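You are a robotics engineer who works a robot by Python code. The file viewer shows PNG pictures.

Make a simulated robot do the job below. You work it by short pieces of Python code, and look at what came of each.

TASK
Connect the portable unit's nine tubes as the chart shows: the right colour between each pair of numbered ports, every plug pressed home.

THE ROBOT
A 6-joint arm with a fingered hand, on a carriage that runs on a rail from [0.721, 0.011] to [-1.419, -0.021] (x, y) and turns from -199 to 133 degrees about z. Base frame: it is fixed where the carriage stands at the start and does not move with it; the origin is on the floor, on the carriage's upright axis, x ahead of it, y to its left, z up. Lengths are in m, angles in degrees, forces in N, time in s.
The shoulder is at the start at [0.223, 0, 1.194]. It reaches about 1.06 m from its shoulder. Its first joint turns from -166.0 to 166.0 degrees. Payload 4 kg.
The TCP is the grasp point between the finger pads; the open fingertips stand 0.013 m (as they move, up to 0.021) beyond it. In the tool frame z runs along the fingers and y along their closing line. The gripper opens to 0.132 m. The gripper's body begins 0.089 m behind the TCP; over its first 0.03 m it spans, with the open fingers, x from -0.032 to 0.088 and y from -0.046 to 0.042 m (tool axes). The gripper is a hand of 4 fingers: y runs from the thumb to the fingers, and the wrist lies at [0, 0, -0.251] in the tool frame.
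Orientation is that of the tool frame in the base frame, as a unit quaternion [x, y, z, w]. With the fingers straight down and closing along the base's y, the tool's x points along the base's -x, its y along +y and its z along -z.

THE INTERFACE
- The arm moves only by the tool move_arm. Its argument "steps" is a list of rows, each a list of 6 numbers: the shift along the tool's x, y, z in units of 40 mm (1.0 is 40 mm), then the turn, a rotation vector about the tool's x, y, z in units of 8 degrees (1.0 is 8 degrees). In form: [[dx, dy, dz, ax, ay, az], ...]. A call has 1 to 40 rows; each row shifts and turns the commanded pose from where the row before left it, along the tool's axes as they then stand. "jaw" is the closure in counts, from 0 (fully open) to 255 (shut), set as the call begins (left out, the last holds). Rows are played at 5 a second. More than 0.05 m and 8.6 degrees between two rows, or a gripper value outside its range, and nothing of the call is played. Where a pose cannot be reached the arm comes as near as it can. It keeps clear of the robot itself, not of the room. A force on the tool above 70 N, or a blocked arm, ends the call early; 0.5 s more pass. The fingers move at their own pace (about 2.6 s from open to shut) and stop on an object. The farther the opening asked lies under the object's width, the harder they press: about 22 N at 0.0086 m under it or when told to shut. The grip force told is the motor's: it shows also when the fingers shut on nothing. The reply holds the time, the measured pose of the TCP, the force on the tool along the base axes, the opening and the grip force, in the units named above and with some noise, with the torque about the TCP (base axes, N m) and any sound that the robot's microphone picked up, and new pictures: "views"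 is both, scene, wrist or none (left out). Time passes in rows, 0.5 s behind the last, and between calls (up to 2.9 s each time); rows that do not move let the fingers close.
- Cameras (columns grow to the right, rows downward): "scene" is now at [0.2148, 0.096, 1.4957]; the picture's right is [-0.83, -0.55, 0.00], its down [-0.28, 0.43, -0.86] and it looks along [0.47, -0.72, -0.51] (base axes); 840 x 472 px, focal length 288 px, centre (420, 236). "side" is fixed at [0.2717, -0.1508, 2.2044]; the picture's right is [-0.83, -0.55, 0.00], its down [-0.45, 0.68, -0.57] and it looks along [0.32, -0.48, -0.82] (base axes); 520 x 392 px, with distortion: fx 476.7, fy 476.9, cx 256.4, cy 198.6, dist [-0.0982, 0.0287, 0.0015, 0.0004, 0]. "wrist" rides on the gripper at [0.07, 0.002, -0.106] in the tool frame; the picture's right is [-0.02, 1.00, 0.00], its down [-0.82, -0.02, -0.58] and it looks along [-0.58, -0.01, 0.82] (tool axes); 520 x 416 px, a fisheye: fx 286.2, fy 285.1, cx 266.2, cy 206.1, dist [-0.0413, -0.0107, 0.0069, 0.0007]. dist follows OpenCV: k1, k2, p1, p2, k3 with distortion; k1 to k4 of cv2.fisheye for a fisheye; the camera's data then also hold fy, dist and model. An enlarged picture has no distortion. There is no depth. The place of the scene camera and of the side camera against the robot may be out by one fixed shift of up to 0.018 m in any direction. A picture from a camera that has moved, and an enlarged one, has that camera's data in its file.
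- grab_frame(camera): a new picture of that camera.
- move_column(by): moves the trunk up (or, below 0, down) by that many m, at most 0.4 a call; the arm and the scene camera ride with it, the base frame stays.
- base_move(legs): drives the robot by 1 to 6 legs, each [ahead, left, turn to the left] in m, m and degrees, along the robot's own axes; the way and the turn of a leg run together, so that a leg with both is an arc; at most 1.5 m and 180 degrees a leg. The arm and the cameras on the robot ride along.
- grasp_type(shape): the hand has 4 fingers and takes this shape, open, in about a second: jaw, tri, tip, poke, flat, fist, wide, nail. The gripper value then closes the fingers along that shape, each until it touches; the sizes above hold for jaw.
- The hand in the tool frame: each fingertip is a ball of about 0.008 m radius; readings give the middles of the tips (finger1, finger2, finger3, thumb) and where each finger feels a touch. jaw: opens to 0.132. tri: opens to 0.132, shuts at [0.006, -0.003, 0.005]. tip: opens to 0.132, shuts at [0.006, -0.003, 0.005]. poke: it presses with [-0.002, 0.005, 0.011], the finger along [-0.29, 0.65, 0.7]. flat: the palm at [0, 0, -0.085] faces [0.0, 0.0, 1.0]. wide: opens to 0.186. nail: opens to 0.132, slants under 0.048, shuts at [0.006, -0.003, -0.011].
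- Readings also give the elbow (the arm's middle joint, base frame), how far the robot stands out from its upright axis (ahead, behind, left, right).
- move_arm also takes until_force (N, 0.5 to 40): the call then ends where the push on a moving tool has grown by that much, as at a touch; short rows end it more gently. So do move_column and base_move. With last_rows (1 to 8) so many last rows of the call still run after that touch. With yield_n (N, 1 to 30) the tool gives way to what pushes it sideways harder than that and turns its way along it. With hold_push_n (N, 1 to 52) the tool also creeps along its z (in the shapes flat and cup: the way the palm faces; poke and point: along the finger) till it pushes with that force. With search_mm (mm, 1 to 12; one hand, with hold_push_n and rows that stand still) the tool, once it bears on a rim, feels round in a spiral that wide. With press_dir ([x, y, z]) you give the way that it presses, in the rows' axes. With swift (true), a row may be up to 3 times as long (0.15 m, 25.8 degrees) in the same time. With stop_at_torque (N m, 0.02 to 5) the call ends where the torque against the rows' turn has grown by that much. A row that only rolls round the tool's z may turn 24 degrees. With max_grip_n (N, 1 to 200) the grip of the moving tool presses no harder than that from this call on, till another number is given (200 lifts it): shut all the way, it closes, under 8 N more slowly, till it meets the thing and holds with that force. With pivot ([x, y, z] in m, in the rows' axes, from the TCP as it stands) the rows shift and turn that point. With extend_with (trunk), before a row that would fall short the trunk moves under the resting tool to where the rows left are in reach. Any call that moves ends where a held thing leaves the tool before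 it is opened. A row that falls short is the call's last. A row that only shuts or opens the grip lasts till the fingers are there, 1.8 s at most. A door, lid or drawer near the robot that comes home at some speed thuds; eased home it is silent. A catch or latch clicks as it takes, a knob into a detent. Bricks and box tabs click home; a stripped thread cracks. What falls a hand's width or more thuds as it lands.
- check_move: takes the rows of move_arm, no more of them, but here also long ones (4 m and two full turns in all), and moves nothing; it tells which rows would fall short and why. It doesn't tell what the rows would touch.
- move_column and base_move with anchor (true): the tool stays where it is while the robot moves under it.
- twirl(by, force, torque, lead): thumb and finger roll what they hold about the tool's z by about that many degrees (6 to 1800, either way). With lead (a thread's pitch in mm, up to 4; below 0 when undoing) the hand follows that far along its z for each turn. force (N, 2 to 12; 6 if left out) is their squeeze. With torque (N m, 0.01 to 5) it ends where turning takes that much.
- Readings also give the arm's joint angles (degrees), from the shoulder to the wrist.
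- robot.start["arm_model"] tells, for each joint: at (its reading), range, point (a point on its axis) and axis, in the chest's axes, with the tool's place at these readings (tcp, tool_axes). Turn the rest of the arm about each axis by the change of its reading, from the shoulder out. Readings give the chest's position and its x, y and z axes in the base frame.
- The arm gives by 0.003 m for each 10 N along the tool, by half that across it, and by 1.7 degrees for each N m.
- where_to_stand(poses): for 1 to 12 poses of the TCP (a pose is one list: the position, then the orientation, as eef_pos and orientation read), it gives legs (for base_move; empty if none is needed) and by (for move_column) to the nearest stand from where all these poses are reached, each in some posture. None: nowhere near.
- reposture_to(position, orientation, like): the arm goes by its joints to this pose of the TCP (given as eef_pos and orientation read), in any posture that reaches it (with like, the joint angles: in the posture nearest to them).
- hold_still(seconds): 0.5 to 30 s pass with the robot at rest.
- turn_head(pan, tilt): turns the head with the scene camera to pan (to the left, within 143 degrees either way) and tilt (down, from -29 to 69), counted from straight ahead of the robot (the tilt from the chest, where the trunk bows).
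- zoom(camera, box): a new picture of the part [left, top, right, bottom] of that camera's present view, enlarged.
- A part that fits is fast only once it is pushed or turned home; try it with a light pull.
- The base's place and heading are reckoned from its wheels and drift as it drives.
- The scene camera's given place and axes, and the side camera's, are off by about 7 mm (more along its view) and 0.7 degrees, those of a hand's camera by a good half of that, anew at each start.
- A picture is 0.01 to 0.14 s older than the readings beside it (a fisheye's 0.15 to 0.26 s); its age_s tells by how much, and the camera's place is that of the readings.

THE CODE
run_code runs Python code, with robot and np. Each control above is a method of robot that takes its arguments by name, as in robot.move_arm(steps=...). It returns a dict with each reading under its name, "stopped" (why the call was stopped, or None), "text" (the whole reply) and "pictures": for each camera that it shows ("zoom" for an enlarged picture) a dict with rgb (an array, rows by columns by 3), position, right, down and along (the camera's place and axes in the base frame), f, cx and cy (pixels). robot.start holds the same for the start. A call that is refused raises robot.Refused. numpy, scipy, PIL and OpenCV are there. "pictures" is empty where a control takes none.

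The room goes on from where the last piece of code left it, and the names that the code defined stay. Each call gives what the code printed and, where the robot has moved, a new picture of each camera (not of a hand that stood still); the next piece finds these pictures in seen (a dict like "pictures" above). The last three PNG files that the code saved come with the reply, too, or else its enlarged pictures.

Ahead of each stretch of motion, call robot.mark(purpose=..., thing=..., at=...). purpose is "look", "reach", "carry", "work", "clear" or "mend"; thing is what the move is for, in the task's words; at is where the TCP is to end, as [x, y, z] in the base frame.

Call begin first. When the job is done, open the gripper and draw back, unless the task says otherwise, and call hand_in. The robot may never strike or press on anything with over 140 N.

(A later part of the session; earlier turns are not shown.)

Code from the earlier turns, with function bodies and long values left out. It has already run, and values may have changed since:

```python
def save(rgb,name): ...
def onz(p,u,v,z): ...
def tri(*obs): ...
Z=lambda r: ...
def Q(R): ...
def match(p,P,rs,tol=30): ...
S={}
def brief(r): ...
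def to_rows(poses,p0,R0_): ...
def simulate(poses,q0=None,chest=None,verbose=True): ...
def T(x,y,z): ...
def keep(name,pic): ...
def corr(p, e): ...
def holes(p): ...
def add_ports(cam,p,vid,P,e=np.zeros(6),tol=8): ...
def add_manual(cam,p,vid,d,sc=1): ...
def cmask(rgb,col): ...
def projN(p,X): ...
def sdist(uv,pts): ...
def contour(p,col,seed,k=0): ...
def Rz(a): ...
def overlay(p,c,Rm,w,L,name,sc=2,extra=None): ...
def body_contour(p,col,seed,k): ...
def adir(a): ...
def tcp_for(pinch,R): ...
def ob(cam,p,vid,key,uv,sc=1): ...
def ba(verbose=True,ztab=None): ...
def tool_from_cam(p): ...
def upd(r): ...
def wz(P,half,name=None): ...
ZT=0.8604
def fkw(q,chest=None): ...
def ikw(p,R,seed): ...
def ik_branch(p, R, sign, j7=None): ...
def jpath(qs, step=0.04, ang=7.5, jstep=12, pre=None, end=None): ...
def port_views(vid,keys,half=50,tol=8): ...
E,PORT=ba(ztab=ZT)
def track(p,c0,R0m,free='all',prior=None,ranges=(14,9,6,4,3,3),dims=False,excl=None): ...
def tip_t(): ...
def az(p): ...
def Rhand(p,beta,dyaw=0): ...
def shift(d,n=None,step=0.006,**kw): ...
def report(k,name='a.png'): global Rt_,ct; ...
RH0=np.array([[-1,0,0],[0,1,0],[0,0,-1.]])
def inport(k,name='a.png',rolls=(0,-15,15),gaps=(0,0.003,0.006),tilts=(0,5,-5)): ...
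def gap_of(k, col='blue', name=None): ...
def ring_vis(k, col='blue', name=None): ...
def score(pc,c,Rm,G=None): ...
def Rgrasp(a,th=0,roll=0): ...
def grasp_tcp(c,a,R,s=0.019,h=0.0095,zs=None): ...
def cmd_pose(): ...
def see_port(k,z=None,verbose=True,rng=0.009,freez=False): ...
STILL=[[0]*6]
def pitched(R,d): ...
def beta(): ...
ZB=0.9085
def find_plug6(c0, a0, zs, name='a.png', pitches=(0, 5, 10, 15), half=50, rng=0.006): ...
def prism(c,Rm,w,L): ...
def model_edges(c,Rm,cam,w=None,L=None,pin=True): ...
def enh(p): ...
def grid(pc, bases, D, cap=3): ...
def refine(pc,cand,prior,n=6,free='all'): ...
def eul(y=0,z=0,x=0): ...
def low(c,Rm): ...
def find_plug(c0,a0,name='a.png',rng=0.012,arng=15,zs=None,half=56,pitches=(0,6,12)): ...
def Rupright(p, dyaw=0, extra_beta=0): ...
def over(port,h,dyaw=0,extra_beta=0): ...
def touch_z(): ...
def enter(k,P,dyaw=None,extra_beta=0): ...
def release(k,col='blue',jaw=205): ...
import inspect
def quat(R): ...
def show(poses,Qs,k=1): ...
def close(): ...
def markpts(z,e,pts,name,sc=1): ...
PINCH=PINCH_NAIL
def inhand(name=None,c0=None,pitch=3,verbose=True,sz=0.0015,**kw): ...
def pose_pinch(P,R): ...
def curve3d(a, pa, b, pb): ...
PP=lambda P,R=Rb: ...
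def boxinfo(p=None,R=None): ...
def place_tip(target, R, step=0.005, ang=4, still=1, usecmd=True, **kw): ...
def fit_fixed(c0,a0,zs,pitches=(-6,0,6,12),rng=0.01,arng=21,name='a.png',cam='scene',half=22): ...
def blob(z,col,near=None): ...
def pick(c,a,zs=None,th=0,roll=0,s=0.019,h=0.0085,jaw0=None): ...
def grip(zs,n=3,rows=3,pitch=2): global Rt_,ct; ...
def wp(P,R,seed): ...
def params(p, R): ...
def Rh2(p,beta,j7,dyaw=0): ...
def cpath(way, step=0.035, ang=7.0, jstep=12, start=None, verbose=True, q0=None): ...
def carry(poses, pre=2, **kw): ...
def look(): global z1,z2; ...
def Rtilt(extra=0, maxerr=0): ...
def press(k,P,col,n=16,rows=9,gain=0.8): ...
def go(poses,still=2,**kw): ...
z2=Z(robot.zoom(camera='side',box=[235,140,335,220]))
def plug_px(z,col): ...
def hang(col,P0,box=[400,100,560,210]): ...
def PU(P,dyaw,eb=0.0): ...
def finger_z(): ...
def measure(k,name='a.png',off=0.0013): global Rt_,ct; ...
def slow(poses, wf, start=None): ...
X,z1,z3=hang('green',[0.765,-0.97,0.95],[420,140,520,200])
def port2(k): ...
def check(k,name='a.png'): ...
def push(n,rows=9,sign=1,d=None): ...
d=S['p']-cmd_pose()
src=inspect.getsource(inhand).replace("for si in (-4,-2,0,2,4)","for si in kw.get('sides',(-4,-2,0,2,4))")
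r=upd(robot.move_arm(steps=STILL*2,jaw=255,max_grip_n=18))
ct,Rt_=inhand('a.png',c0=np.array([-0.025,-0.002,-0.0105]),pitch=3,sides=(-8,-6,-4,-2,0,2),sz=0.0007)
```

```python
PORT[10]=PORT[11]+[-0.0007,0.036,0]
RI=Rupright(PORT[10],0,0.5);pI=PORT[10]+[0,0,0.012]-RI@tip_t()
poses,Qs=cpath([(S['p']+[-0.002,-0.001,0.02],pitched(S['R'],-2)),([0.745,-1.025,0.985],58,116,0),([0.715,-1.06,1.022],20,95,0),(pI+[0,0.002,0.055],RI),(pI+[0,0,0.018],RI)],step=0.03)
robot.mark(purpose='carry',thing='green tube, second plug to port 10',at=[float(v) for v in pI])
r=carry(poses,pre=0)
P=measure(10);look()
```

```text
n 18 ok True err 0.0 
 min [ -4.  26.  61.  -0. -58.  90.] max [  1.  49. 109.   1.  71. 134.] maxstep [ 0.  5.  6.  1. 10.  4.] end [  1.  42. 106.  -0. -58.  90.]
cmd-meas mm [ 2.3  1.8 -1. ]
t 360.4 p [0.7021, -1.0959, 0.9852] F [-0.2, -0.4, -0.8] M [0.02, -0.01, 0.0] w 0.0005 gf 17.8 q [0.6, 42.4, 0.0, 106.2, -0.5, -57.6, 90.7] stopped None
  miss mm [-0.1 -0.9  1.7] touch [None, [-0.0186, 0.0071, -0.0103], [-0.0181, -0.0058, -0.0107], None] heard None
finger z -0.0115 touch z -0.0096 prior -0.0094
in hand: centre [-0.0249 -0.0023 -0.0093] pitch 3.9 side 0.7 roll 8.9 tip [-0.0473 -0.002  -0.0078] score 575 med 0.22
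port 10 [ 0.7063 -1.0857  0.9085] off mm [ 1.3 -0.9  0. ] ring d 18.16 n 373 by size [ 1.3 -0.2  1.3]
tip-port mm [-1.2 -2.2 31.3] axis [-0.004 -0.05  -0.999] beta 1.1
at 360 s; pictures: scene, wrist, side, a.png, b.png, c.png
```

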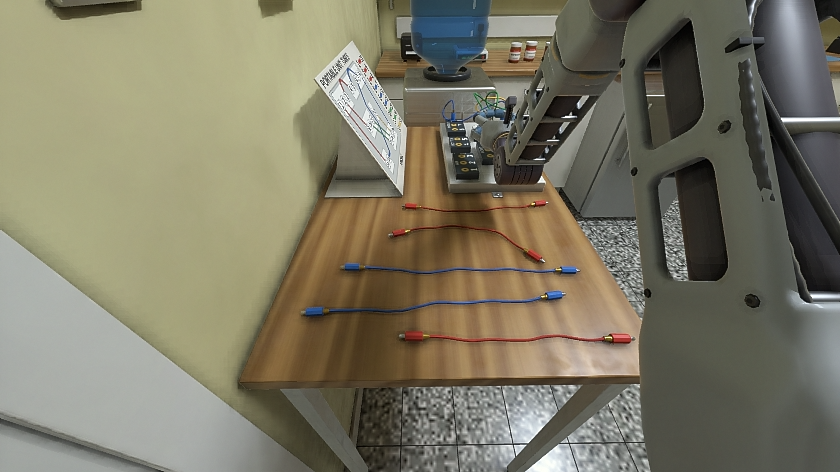

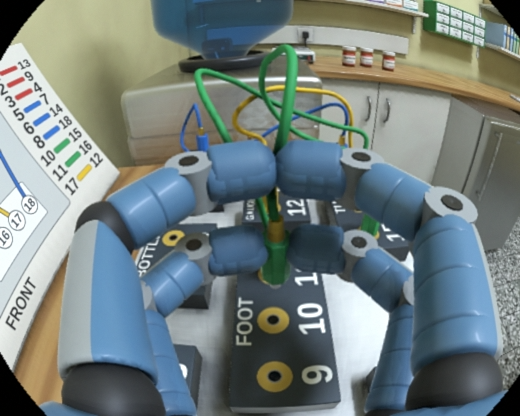

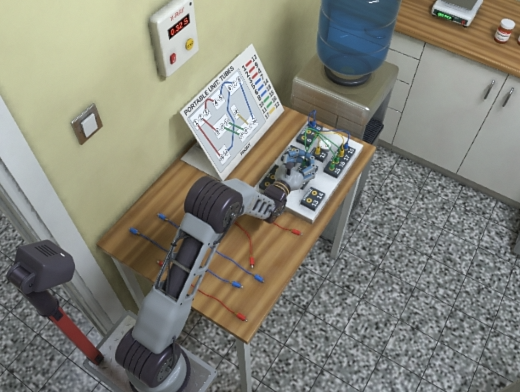

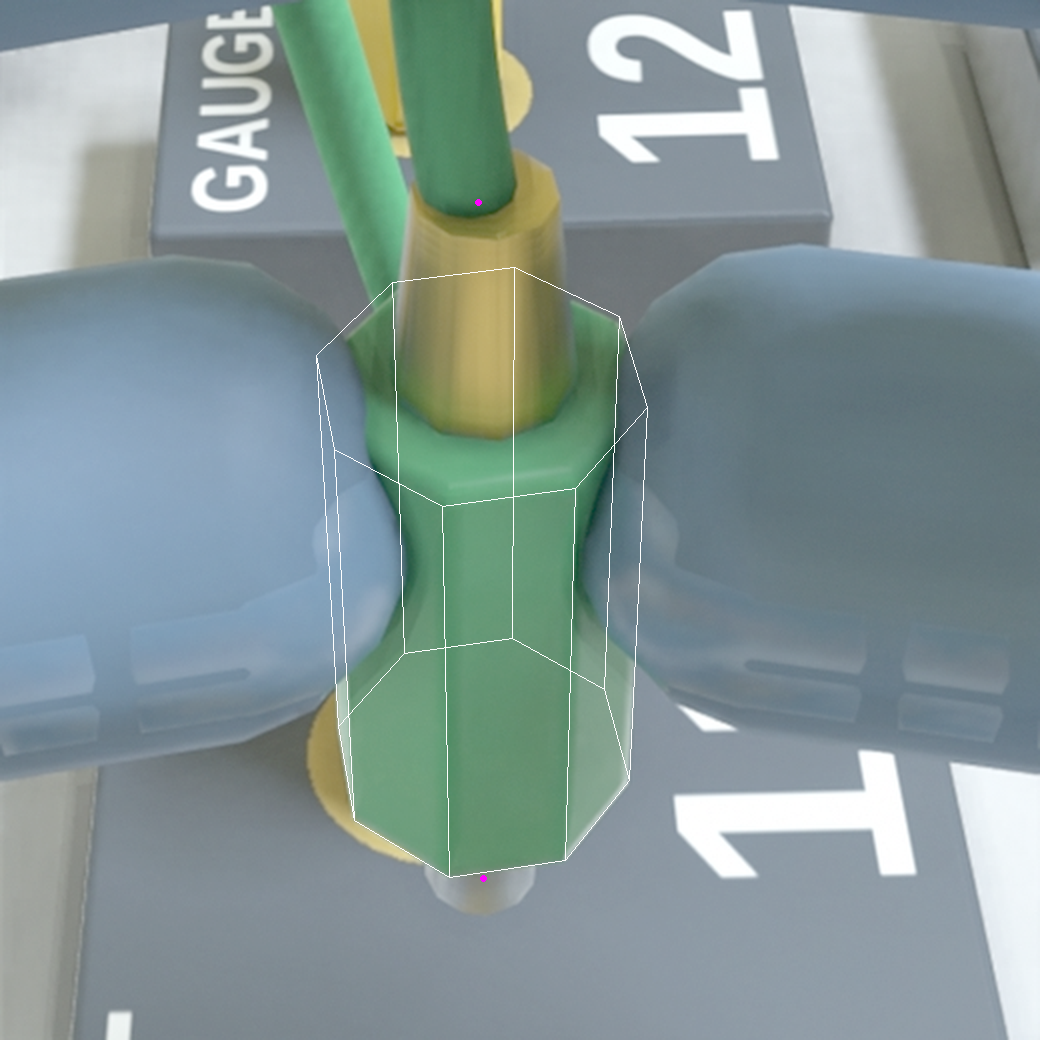

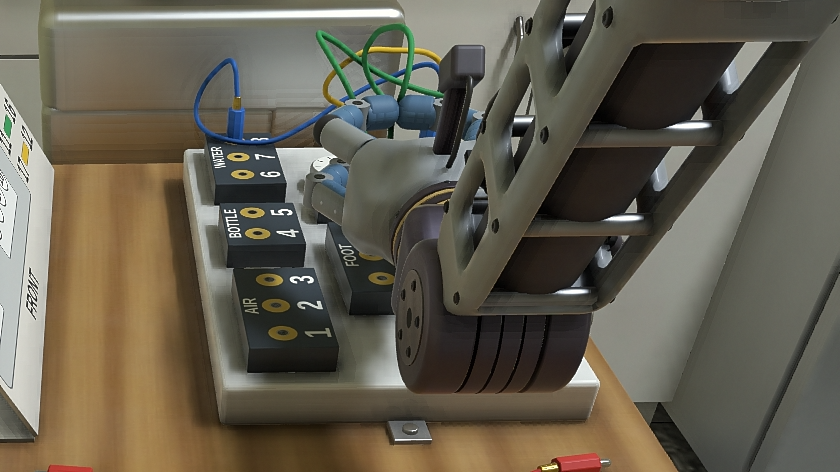

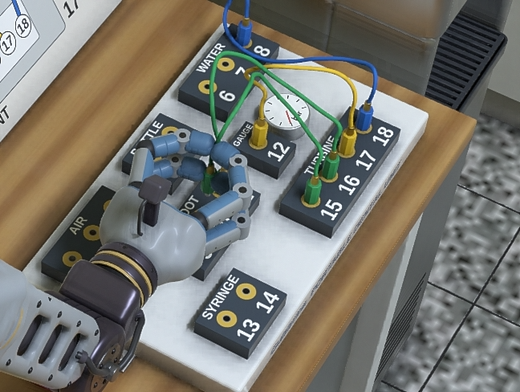

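```python
PORT[10]=P+[0,0.0005,0]
r=place_tip(PORT[10]+[0,0,0.0018],Rtilt(-0.7),step=0.008,still=2)
tz=touch_z();print(finger_z(),tz)
ct,Rt_=inhand('b.png',c0=ct,pitch=3,sz=0.0002)
P=check(10);boxinfo()
```

```text
from commanded pose [-0.2  1.  -2. ]
t 361.7 p [0.7026, -1.0952, 0.9581] F [-0.3, 0.4, 0.6] M [0.01, -0.03, 0.0] w 0.0005 gf 18.2 q [0.6, 44.4, 0.0, 106.1, -0.4, -57.3, 91.1] stopped None
  miss mm [-1.2  0.6  0.5] deg [ 0.02 -0.19 -0.08]
-0.01155 -0.009175
in hand: centre [-0.0259 -0.0022 -0.0095] pitch 9.8 side 0.5 roll 10.0 tip [-0.048  -0.002  -0.0056] score 541 med 0.31
port 10 [ 0.7049 -1.084   0.9085] off mm [-1.3  1.2  0. ] ring d 18.08 n 331 by size [-1.3  1.6  0.5]
tip-port mm [ 0.3 -3.   1.2] ahead 3.0 left 0.3 axis [ 0.008 -0.115 -0.993] beta 3.2
box bottom corners [[0.7096, -0.9872, 0.9108], [0.7094, -0.9563, 0.9125], [0.6956, -0.9873, 0.9106], [0.6954, -0.9564, 0.9123]]
at 362 s; pictures: scene, wrist, side, b.png, a.png
```

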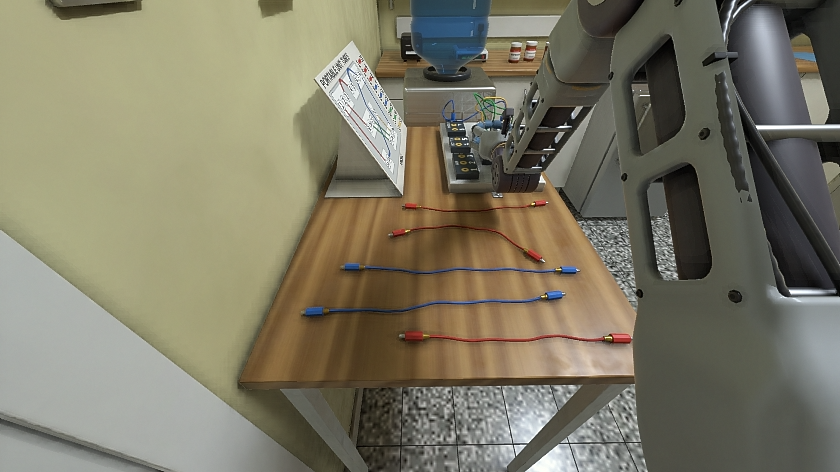

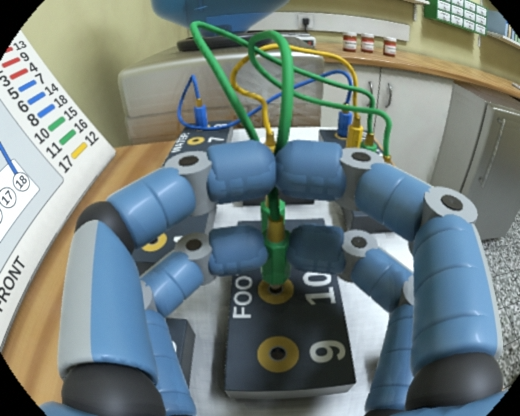

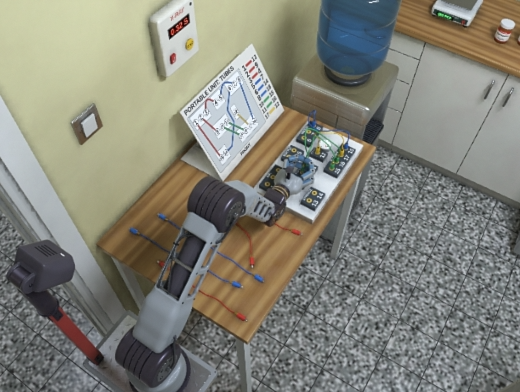

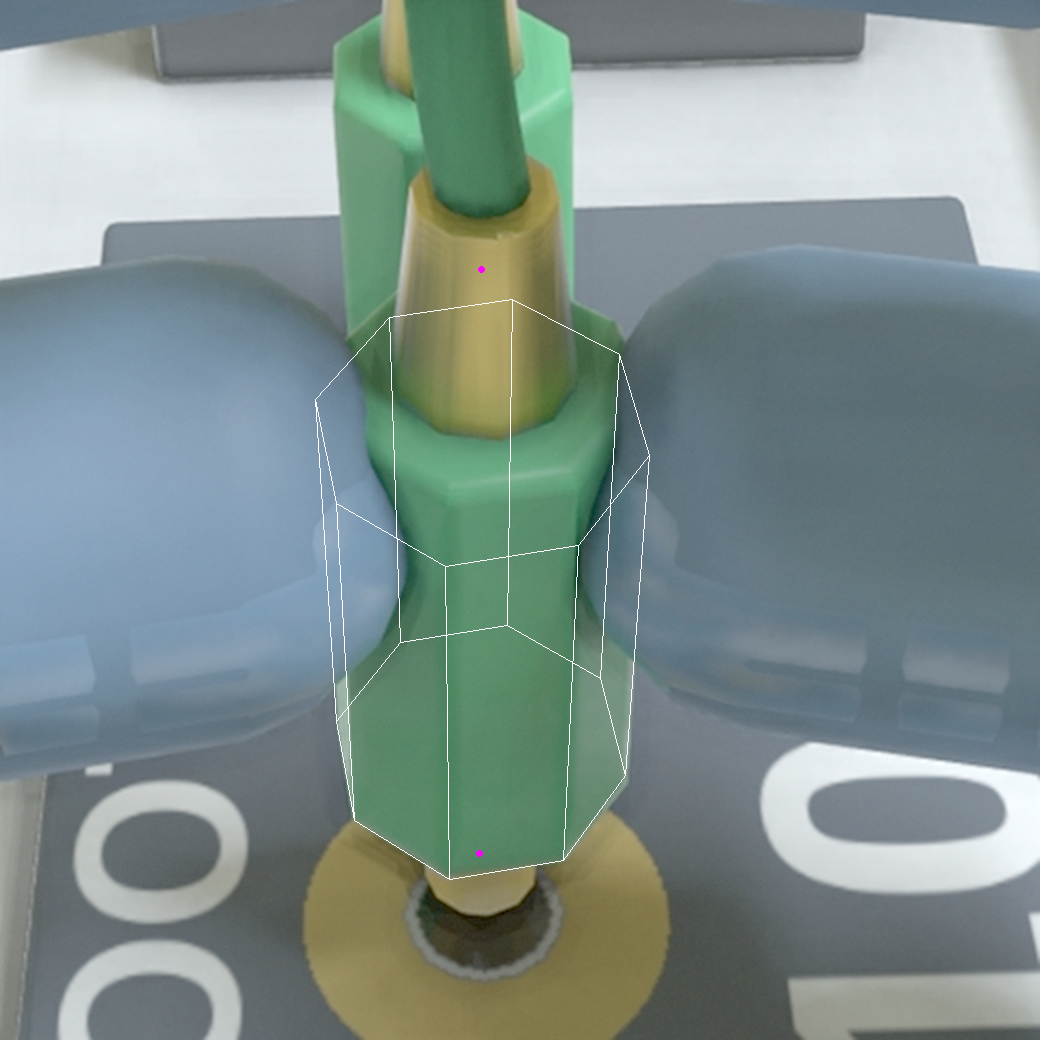

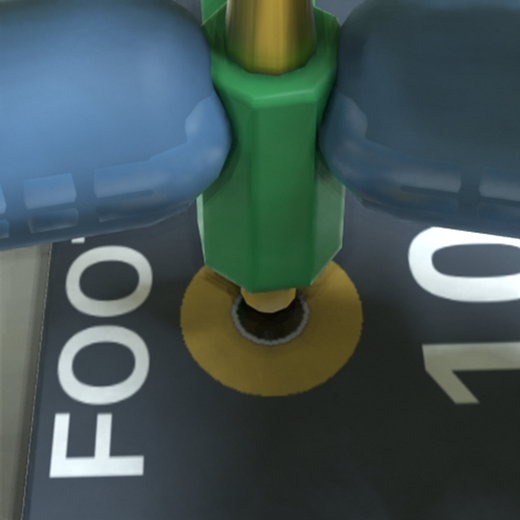

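```python
ct=np.array([-0.0249,-0.0023,-0.0093]);Rt_=RH0@eul(3.3,0,9)
print(tip_t(),(T(*tip_t())-P)*1000)
PORT[10]=np.array([0.7052,-1.0845,ZB])
r=press(10,P,'green',gain=0.5)
if r.get('heard')=='snap':
    release(10,'green',jaw=214)
    tB=Z(robot.zoom(camera='scene',box=[290,185,650,360]));save(tB['rgb'],'b.png')
```

```text
[-0.0474 -0.0023 -0.008 ] [ 0.5617 -0.6447  1.9693]
t 363.7 p [0.7026, -1.0958, 0.9463] F [0.6, 1.5, 15.9] M [0.19, 0.04, -0.01] w 0.0005 gf 17.7 q [0.5, 46.0, 0.0, 105.8, -0.4, -58.9, 91.1] stopped None
  mean [0.26, 1.01, 10.42] heard snap
tip-port mm [  0.5  -0.1 -10. ] [None, [-0.0194, 0.0052, -0.0084], [-0.0179, -0.0052, -0.0102], None]
spring mm [-0.4  0.1  8.3]
t 364.1 p [0.7029, -1.0946, 0.9464] F [1.4, 1.0, 4.4] M [0.02, -0.02, -0.04] w 0.0005 gf 17.9 q [0.6, 45.6, 0.0, 105.9, -0.4, -58.3, 91.1] stopped None
  moved mm [-0.2 -0.8  0.2] asked [-0.2  0.1  6.8]
t 365.9 p [0.7026, -1.0946, 0.9464] F [0.3, -0.6, -0.1] M [-0.01, 0.02, 0.0] w 0.0216 gf 0.0 q [0.6, 45.7, 0.0, 105.9, -0.4, -58.4, 91.1] stopped None
heard None
ring showing mm 3.52 [4.1 3.6 3.3 3.5 3.7 3.7 3.6]
at 366 s; pictures: scene, wrist, side, a.png, b.png
```

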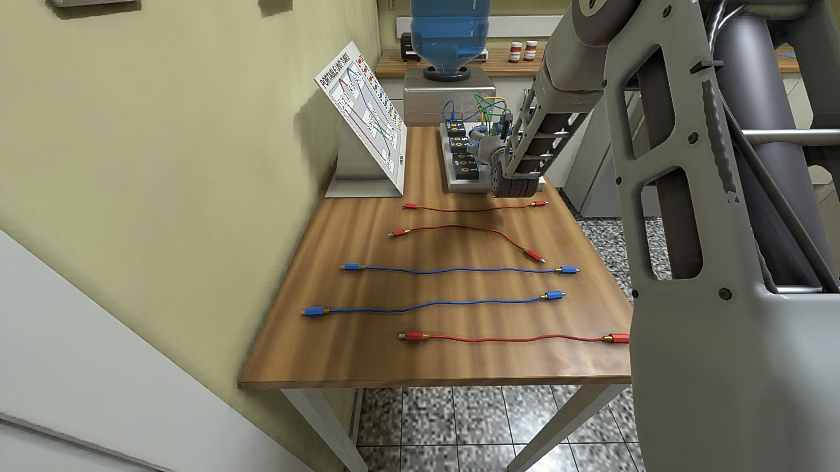

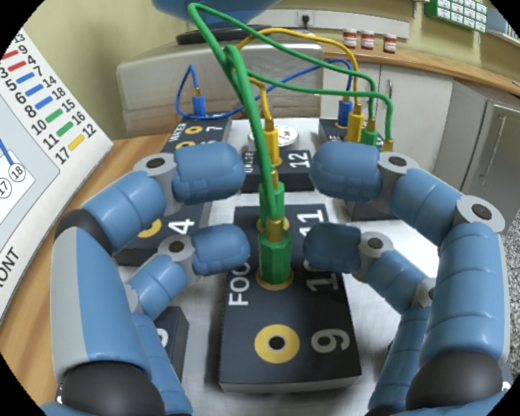

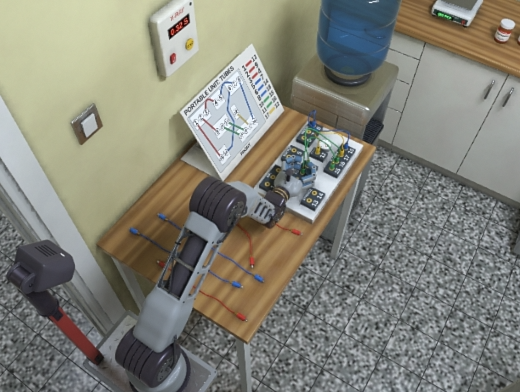

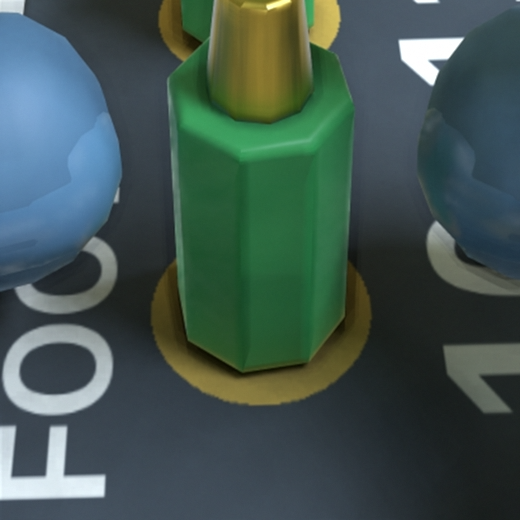

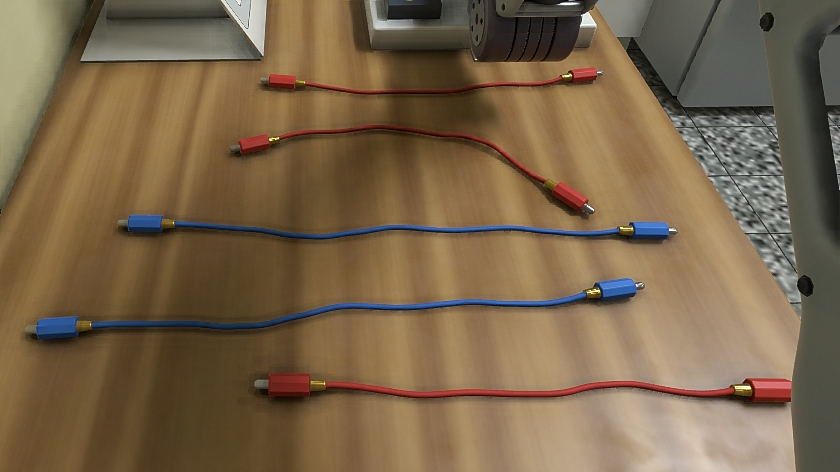

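```python
pc=corr(tB,E['scene']);f=lambda u,v:onz(pc,u,v,ZT+0.0065)
cG=f(616,289)+[0.0012,0.001,0];d=f(645,285)-f(586,294);aG=np.degrees(np.arctan2(d[1],d[0]))%360;print(cG,aG)
Rg=Rgrasp(aG,1);pg=grasp_tcp(cG,aG,Rg,h=0.008)
poses,Qs=cpath([(T(0.016,0,-0.03),S['R']),([0.70,-0.99,1.015],20,84,0),([0.695,-0.81,1.005],60,32,0),([0.688,-0.67,0.945],85,-6,0),(pg+[0,0,0.04],Rg)],step=0.04,ang=7.5)
robot.mark(purpose='reach',thing='blue tube for 5-7, first plug',at=[float(v) for v in pg])
r=go(poses,jaw=214)
cG,aG=find_plug(cG,aG,'a.png',rng=0.008,arng=9,pitches=(0,))
look()
```

```text
[ 0.6631 -0.6282  0.8669] 190.1602088862702
n 22 ok True err 0.0 
 min [  1.   1. 106.  -2. -60. -10.] max [  3.  46. 139.   0.  41.  91.] maxstep [ 0.  8.  5.  1. 12.  6.] end [  2.   4. 139.  -2.  37. -10.]
from commanded pose [ 0.8  0.8 -2.5]
t 371.1 p [0.6885, -0.6253, 0.8973] F [0.1, 0.8, -0.4] M [-0.01, -0.02, -0.02] w 0.0216 gf 0.0 q [1.9, 3.6, 0.0, 139.2, -1.9, 36.9, -9.9] stopped None
  miss mm [ 0.7 -0.1  1. ] deg [-0.17  0.12  0.07]
plug at [ 0.6648 -0.6281  0.8671] a 189.9 pin down -0.8 score 575 med 0.18 in tool [-0.0226 -0.0016  0.0315]
at 371 s; pictures: scene, wrist, side, a.png, b.png, c.png
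```

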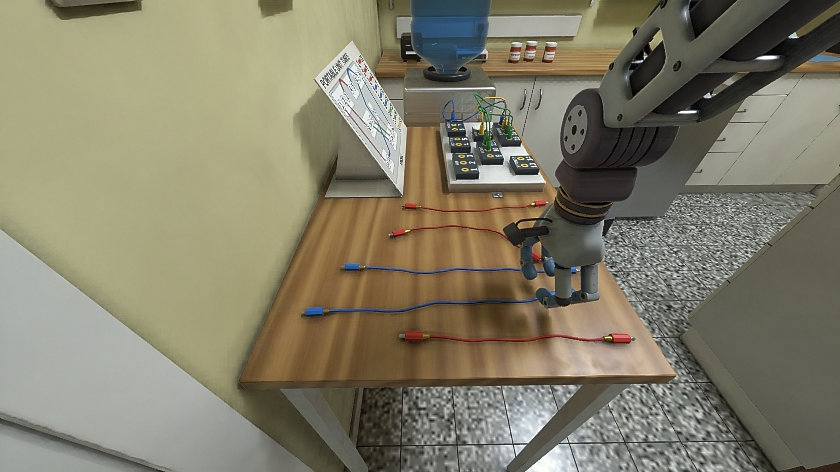

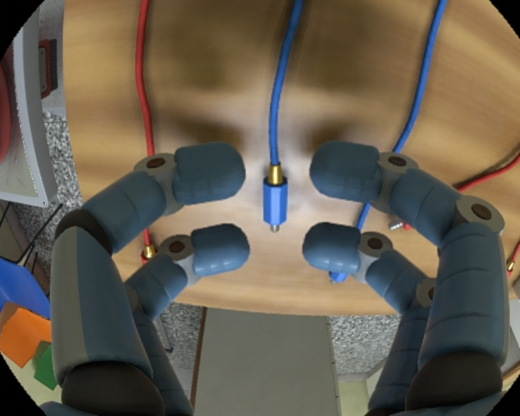

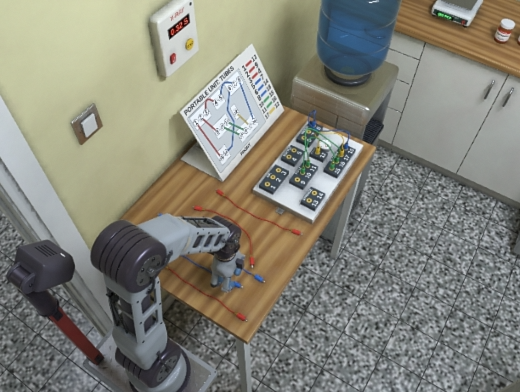

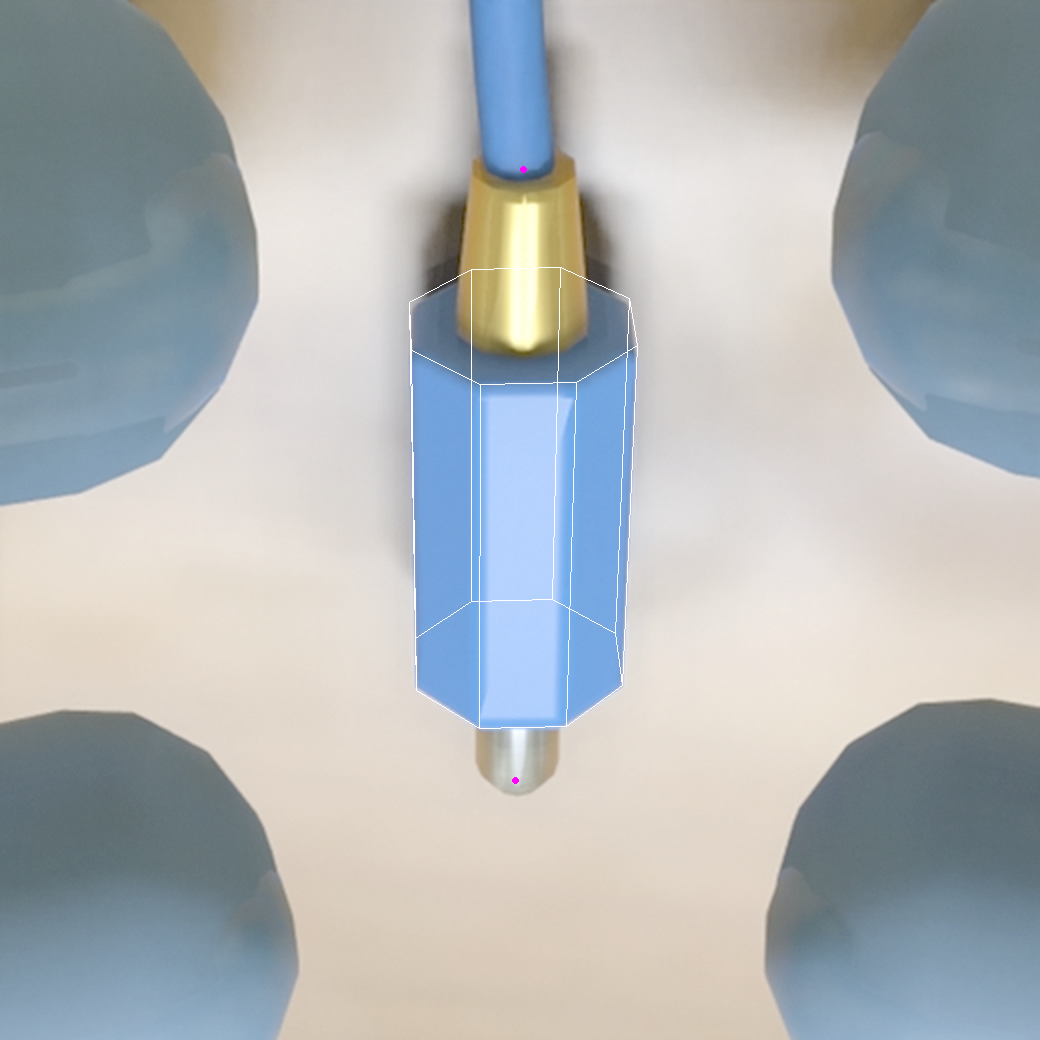

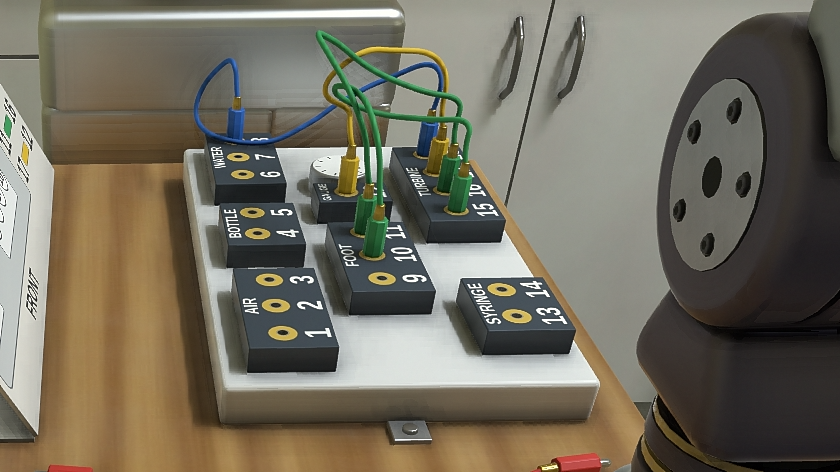

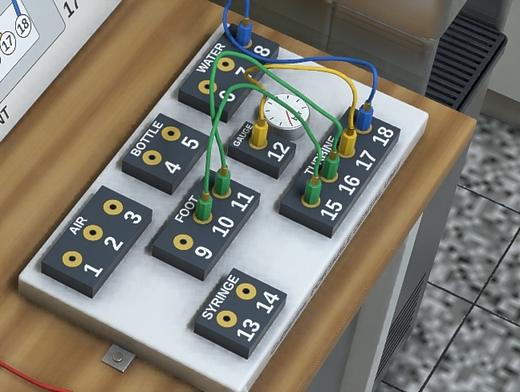

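```python
a=corr(z1,E['scene']);b=corr(z2,E['side'])
for n,(p1,p2) in dict(g1apex=((320,35),(216,57)),g2apex=((336,88),(228,90)),yapex=((326,85),(248,72)),blue8=((235,143),(240,50)),blue8b=((198,110),(225,20)),blue8c=((270,138),(265,58))).items():
    print(n,tri((a,*p1),(b,*p2)))
r=pick(cG,aG,th=1,h=0.0085)
grip(ZT,n=3,rows=2,pitch=0)
```

```text
g1apex (array([ 0.7458, -1.1609,  1.0319]), [0.0005, 0.0005])
g2apex (array([ 0.7301, -1.1616,  0.9969]), [0.0002, 0.0002])
yapex (array([ 0.7303, -1.2007,  0.9861]), [0.0, 0.0])
blue8 (array([ 0.7829, -1.2891,  0.9096]), [0.0022, 0.0022])
blue8b (array([ 0.8115, -1.3006,  0.9303]), [0.0057, 0.0057])
blue8c (array([ 0.7545, -1.2895,  0.9139]), [0.0016, 0.0016])
t 372.5 p [0.6888, -0.624, 0.8573] F [0.6, 0.4, 0.6] M [-0.01, -0.04, -0.03] w 0.0216 gf 0.0 q [1.8, 9.0, 0.0, 141.6, -2.2, 29.3, -8.8] stopped None
  miss mm [-1.4  0.4  1.3] deg [ 0.07  0.09 -0.23]
pinch height 0.0099 plug in tool [-0.0231 -0.0007 -0.0077] [[0.0216, 0.0151, -0.0034], None, None, None]
t 373.2 p [0.6888, -0.6241, 0.8571] F [0.2, -0.6, 2.8] M [0.0, -0.06, -0.02] w 0.0214 gf 0.1 q [1.8, 9.0, 0.0, 141.6, -2.2, 29.2, -8.8] stopped None
pinch height 0.0096 [[0.0219, 0.0152, -0.0033], None, None, None]
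t 374.7 p [0.6891, -0.6255, 0.8586] F [0.6, -1.5, 5.9] M [0.04, -0.14, -0.02] w 0.0028 gf 4.7 q [1.8, 8.9, 0.0, 141.5, -1.9, 29.4, -9.2] stopped None
pinch height 0.0091 [[0.0186, 0.0057, -0.0099], [-0.0178, 0.0139, -0.0111], [-0.0185, -0.0142, -0.0107], [0.0191, -0.0084, -0.0098]] [[0.0189, 0.0057, -0.002], [-0.0175, 0.0059, -0.0102], [-0.0186, -0.0067, -0.0095], [0.019, -0.007, -0.0016]]
in hand: centre [-0.0249 -0.0023 -0.008 ] pitch 0.2 side -0.7 roll 3.5 tip [-0.0474 -0.0026 -0.0079] score 700 med 0.3
touch z -0.008905000000000003
at 375 s; pictures: scene, wrist, side, a.png
```

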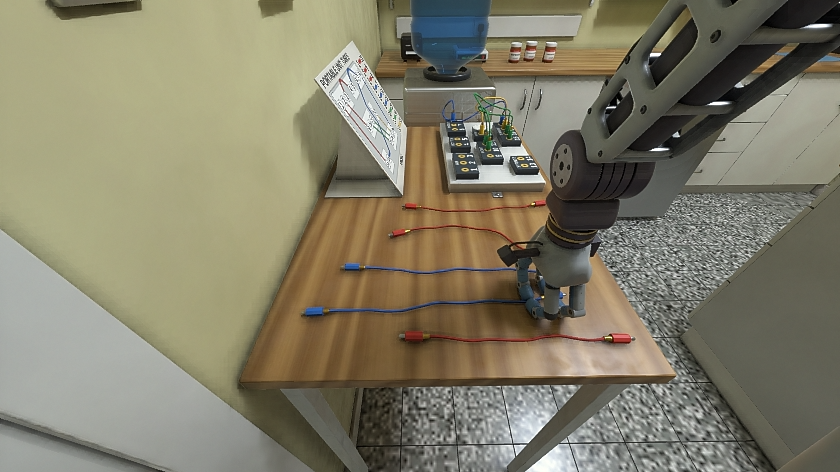

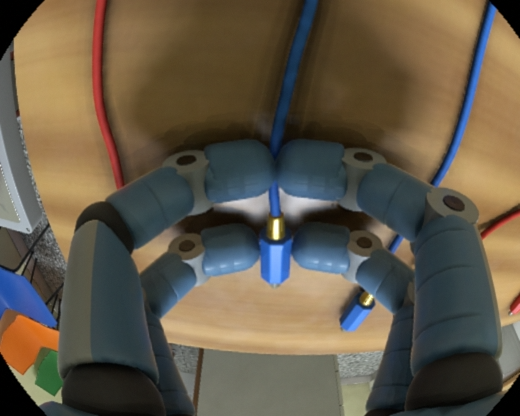

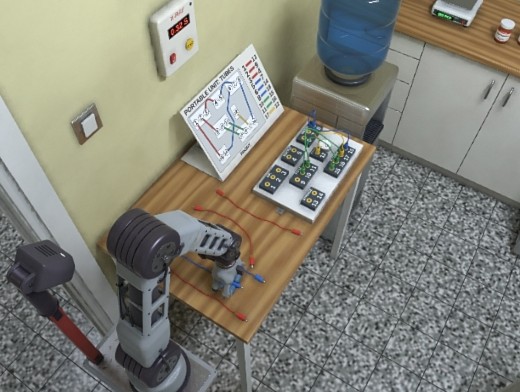

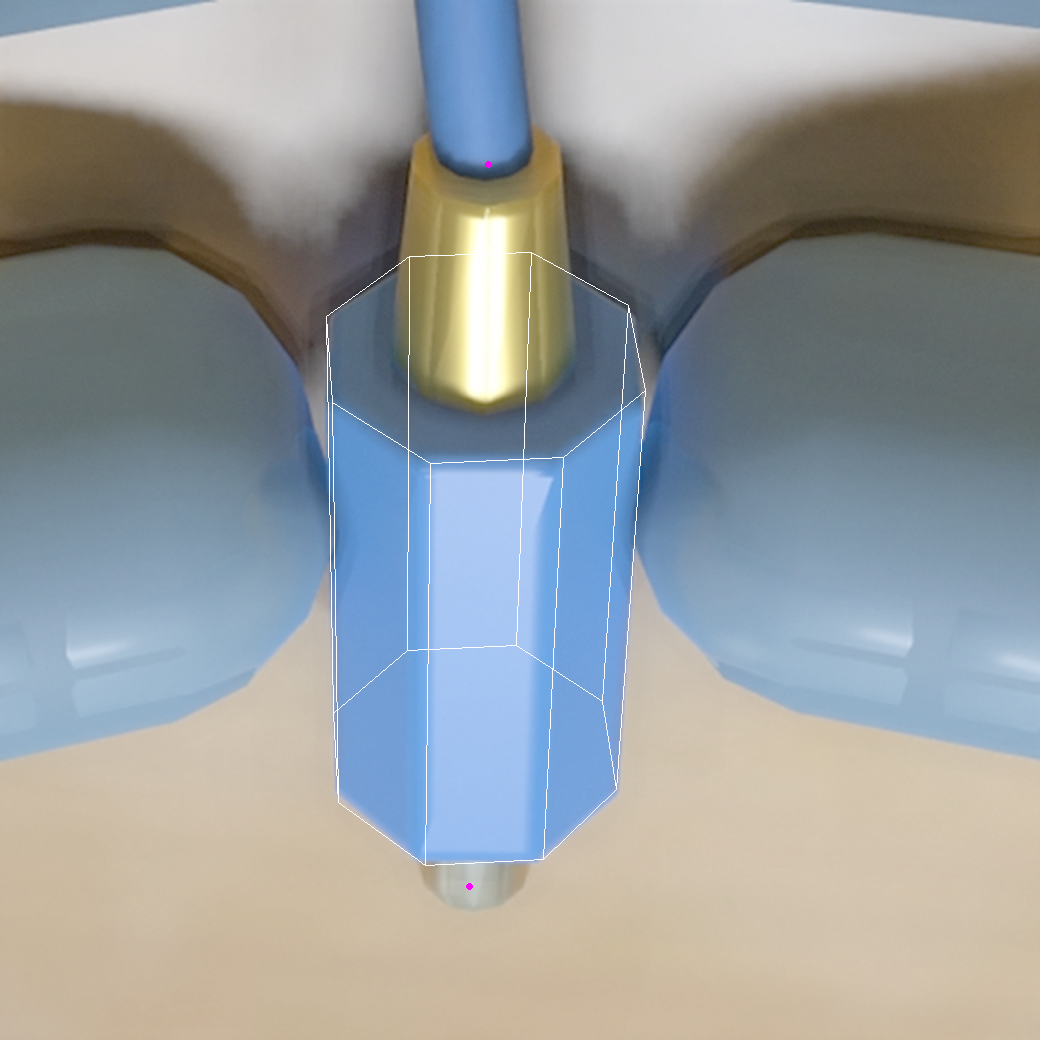

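```python
r=upd(robot.move_arm(steps=STILL*2,jaw=255,max_grip_n=18));brief(r);print(r['fingertips'],r.get('touch'))
ct,Rt_=inhand('a.png',c0=ct+[0,0,-0.0005],pitch=0,sz=0.0008);print(finger_z(),touch_z())
```

```text
t 375.5 p [0.69, -0.6248, 0.858] F [-1.0, -0.5, 2.9] M [0.03, -0.03, 0.0] w 0.0025 gf 18.2 q [1.8, 9.0, 0.0, 141.6, -2.0, 29.3, -9.0] stopped None
[[0.0182, 0.0056, -0.0116], [-0.0179, 0.0112, -0.0125], [-0.0182, -0.0115, -0.0127], [0.0187, -0.0079, -0.0112]] [[0.0189, 0.0067, -0.0034], [-0.0178, 0.0054, -0.012], [-0.0182, -0.0082, -0.0127], [0.0176, -0.0074, -0.0032]]
in hand: centre [-0.0258 -0.0023 -0.0087] pitch -1.5 side -0.1 roll 0.7 tip [-0.0483 -0.0024 -0.0093] score 638 med 0.29
-0.0126 -0.012125
at 376 s; pictures: scene, wrist, side, a.png
```

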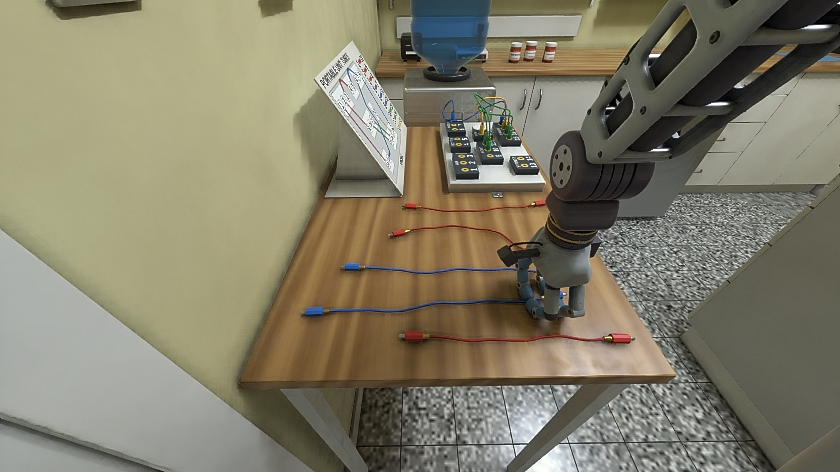

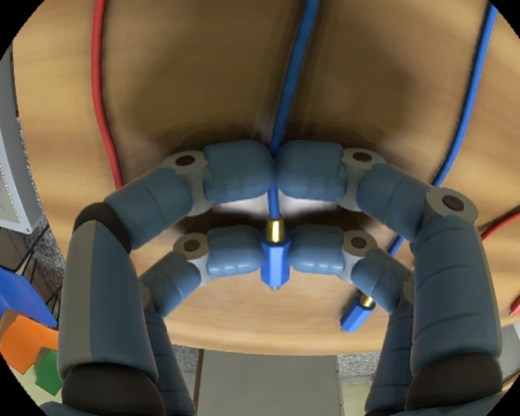

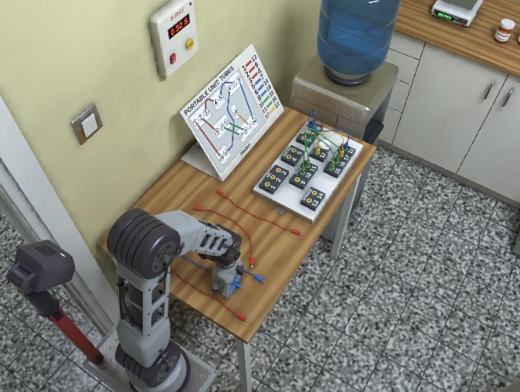

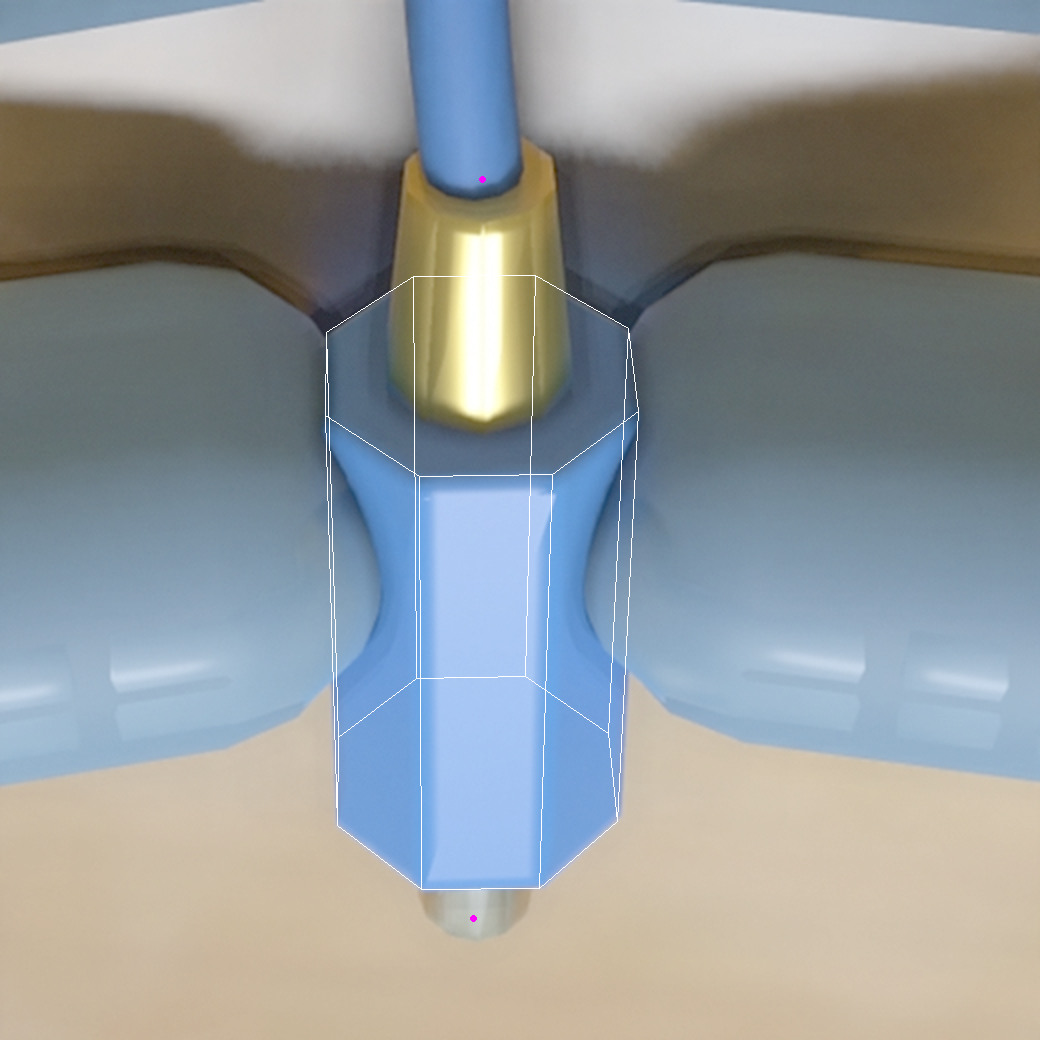

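```python
OFF=0.0032
RI=Rupright(PORT[7],-30,1.0);pI=PORT[7]+[0,0,0.012]-RI@tip_t()
PH=np.array([0.738,-0.968,1.235]);RH=Rupright(PH,0,-1.5)
poses,Qs=cpath([(S['p']+[0,-0.002,0.02],S['R']),([0.715,-0.645,1.04],84,-6,0),([0.745,-0.71,1.215],60,0,0),([0.745,-0.83,1.27],28,36,0),([0.74,-0.925,1.26],6,74,0),(pose_pinch(PH,RH),RH)],step=0.032,ang=7.3,ramp=5)
ps=slow(poses,lambda p:1+1.3*np.exp(-((p[2]-1.195)/0.04)**2));print(len(ps));simulate(ps)
c=robot.check_move(steps=to_rows(ps,S['p'],S['R'])[:40]);print(c['text'][:200])
if c['text'].startswith('every row'):
    robot.mark(purpose='carry',thing='blue tube, first plug to port 7',at=[float(v) for v in pI])
    r=carry(ps,pre=0)
    print(T(*PINCH));z1=Z(robot.zoom(camera='scene',box=[420,130,520,200]));save(z1['rgb'],'b.png')
```

```text
n 31 ok True err 0.0 
 min [ -6. -18. 112.  -2. -37.  -9.] max [  2.   9. 142.   0.  61.  90.] maxstep [1. 4. 3. 0. 7. 6.] end [ -2.   8. 117.  -0. -37.  90.]
37
n 37 ok True err 0.0 
 min [ -6. -18. 112.  -2. -37.  -9.] max [  2.   9. 142.   1.  61.  90.] maxstep [1. 4. 3. 1. 6. 7.] end [ -2.   8. 117.  -0. -37.  90.]
every row is in reach
fingertips at the last pose, as now bent (base frame): [[0.732, -0.968, 1.268], [0.727, -0.969, 1.232], [0.75, -0.968, 1.232], [0.746, -0.967, 1.269]]
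cmd-meas mm [ 1.1 -0.6 -2.4]
Traceback (most recent call last):
  File "code170", line 10, in <module>
    r=carry(ps,pre=0)
  File "code118", line 7, in carry
    r=upd(robot.move_arm(steps=rows[i:i+40],**kw))
  File "code24", line 11, in upd
    S['p'],S['R']=tool_from_cam(S['wpic'])
                  ~~~~~~~~~~~~~^^^^^^^^^^^
  File "code24", line 5, in tool_from_cam
    return np.array(p['position'])-R@OFF,R
                                   ~^~~~
ValueError: matmul: Input operand 1 does not have enough dimensions (has 0, gufunc core with signature (n?,k),(k,m?)->(n?,m?) requires 1)
at 384 s; pictures: scene, wrist, side
```

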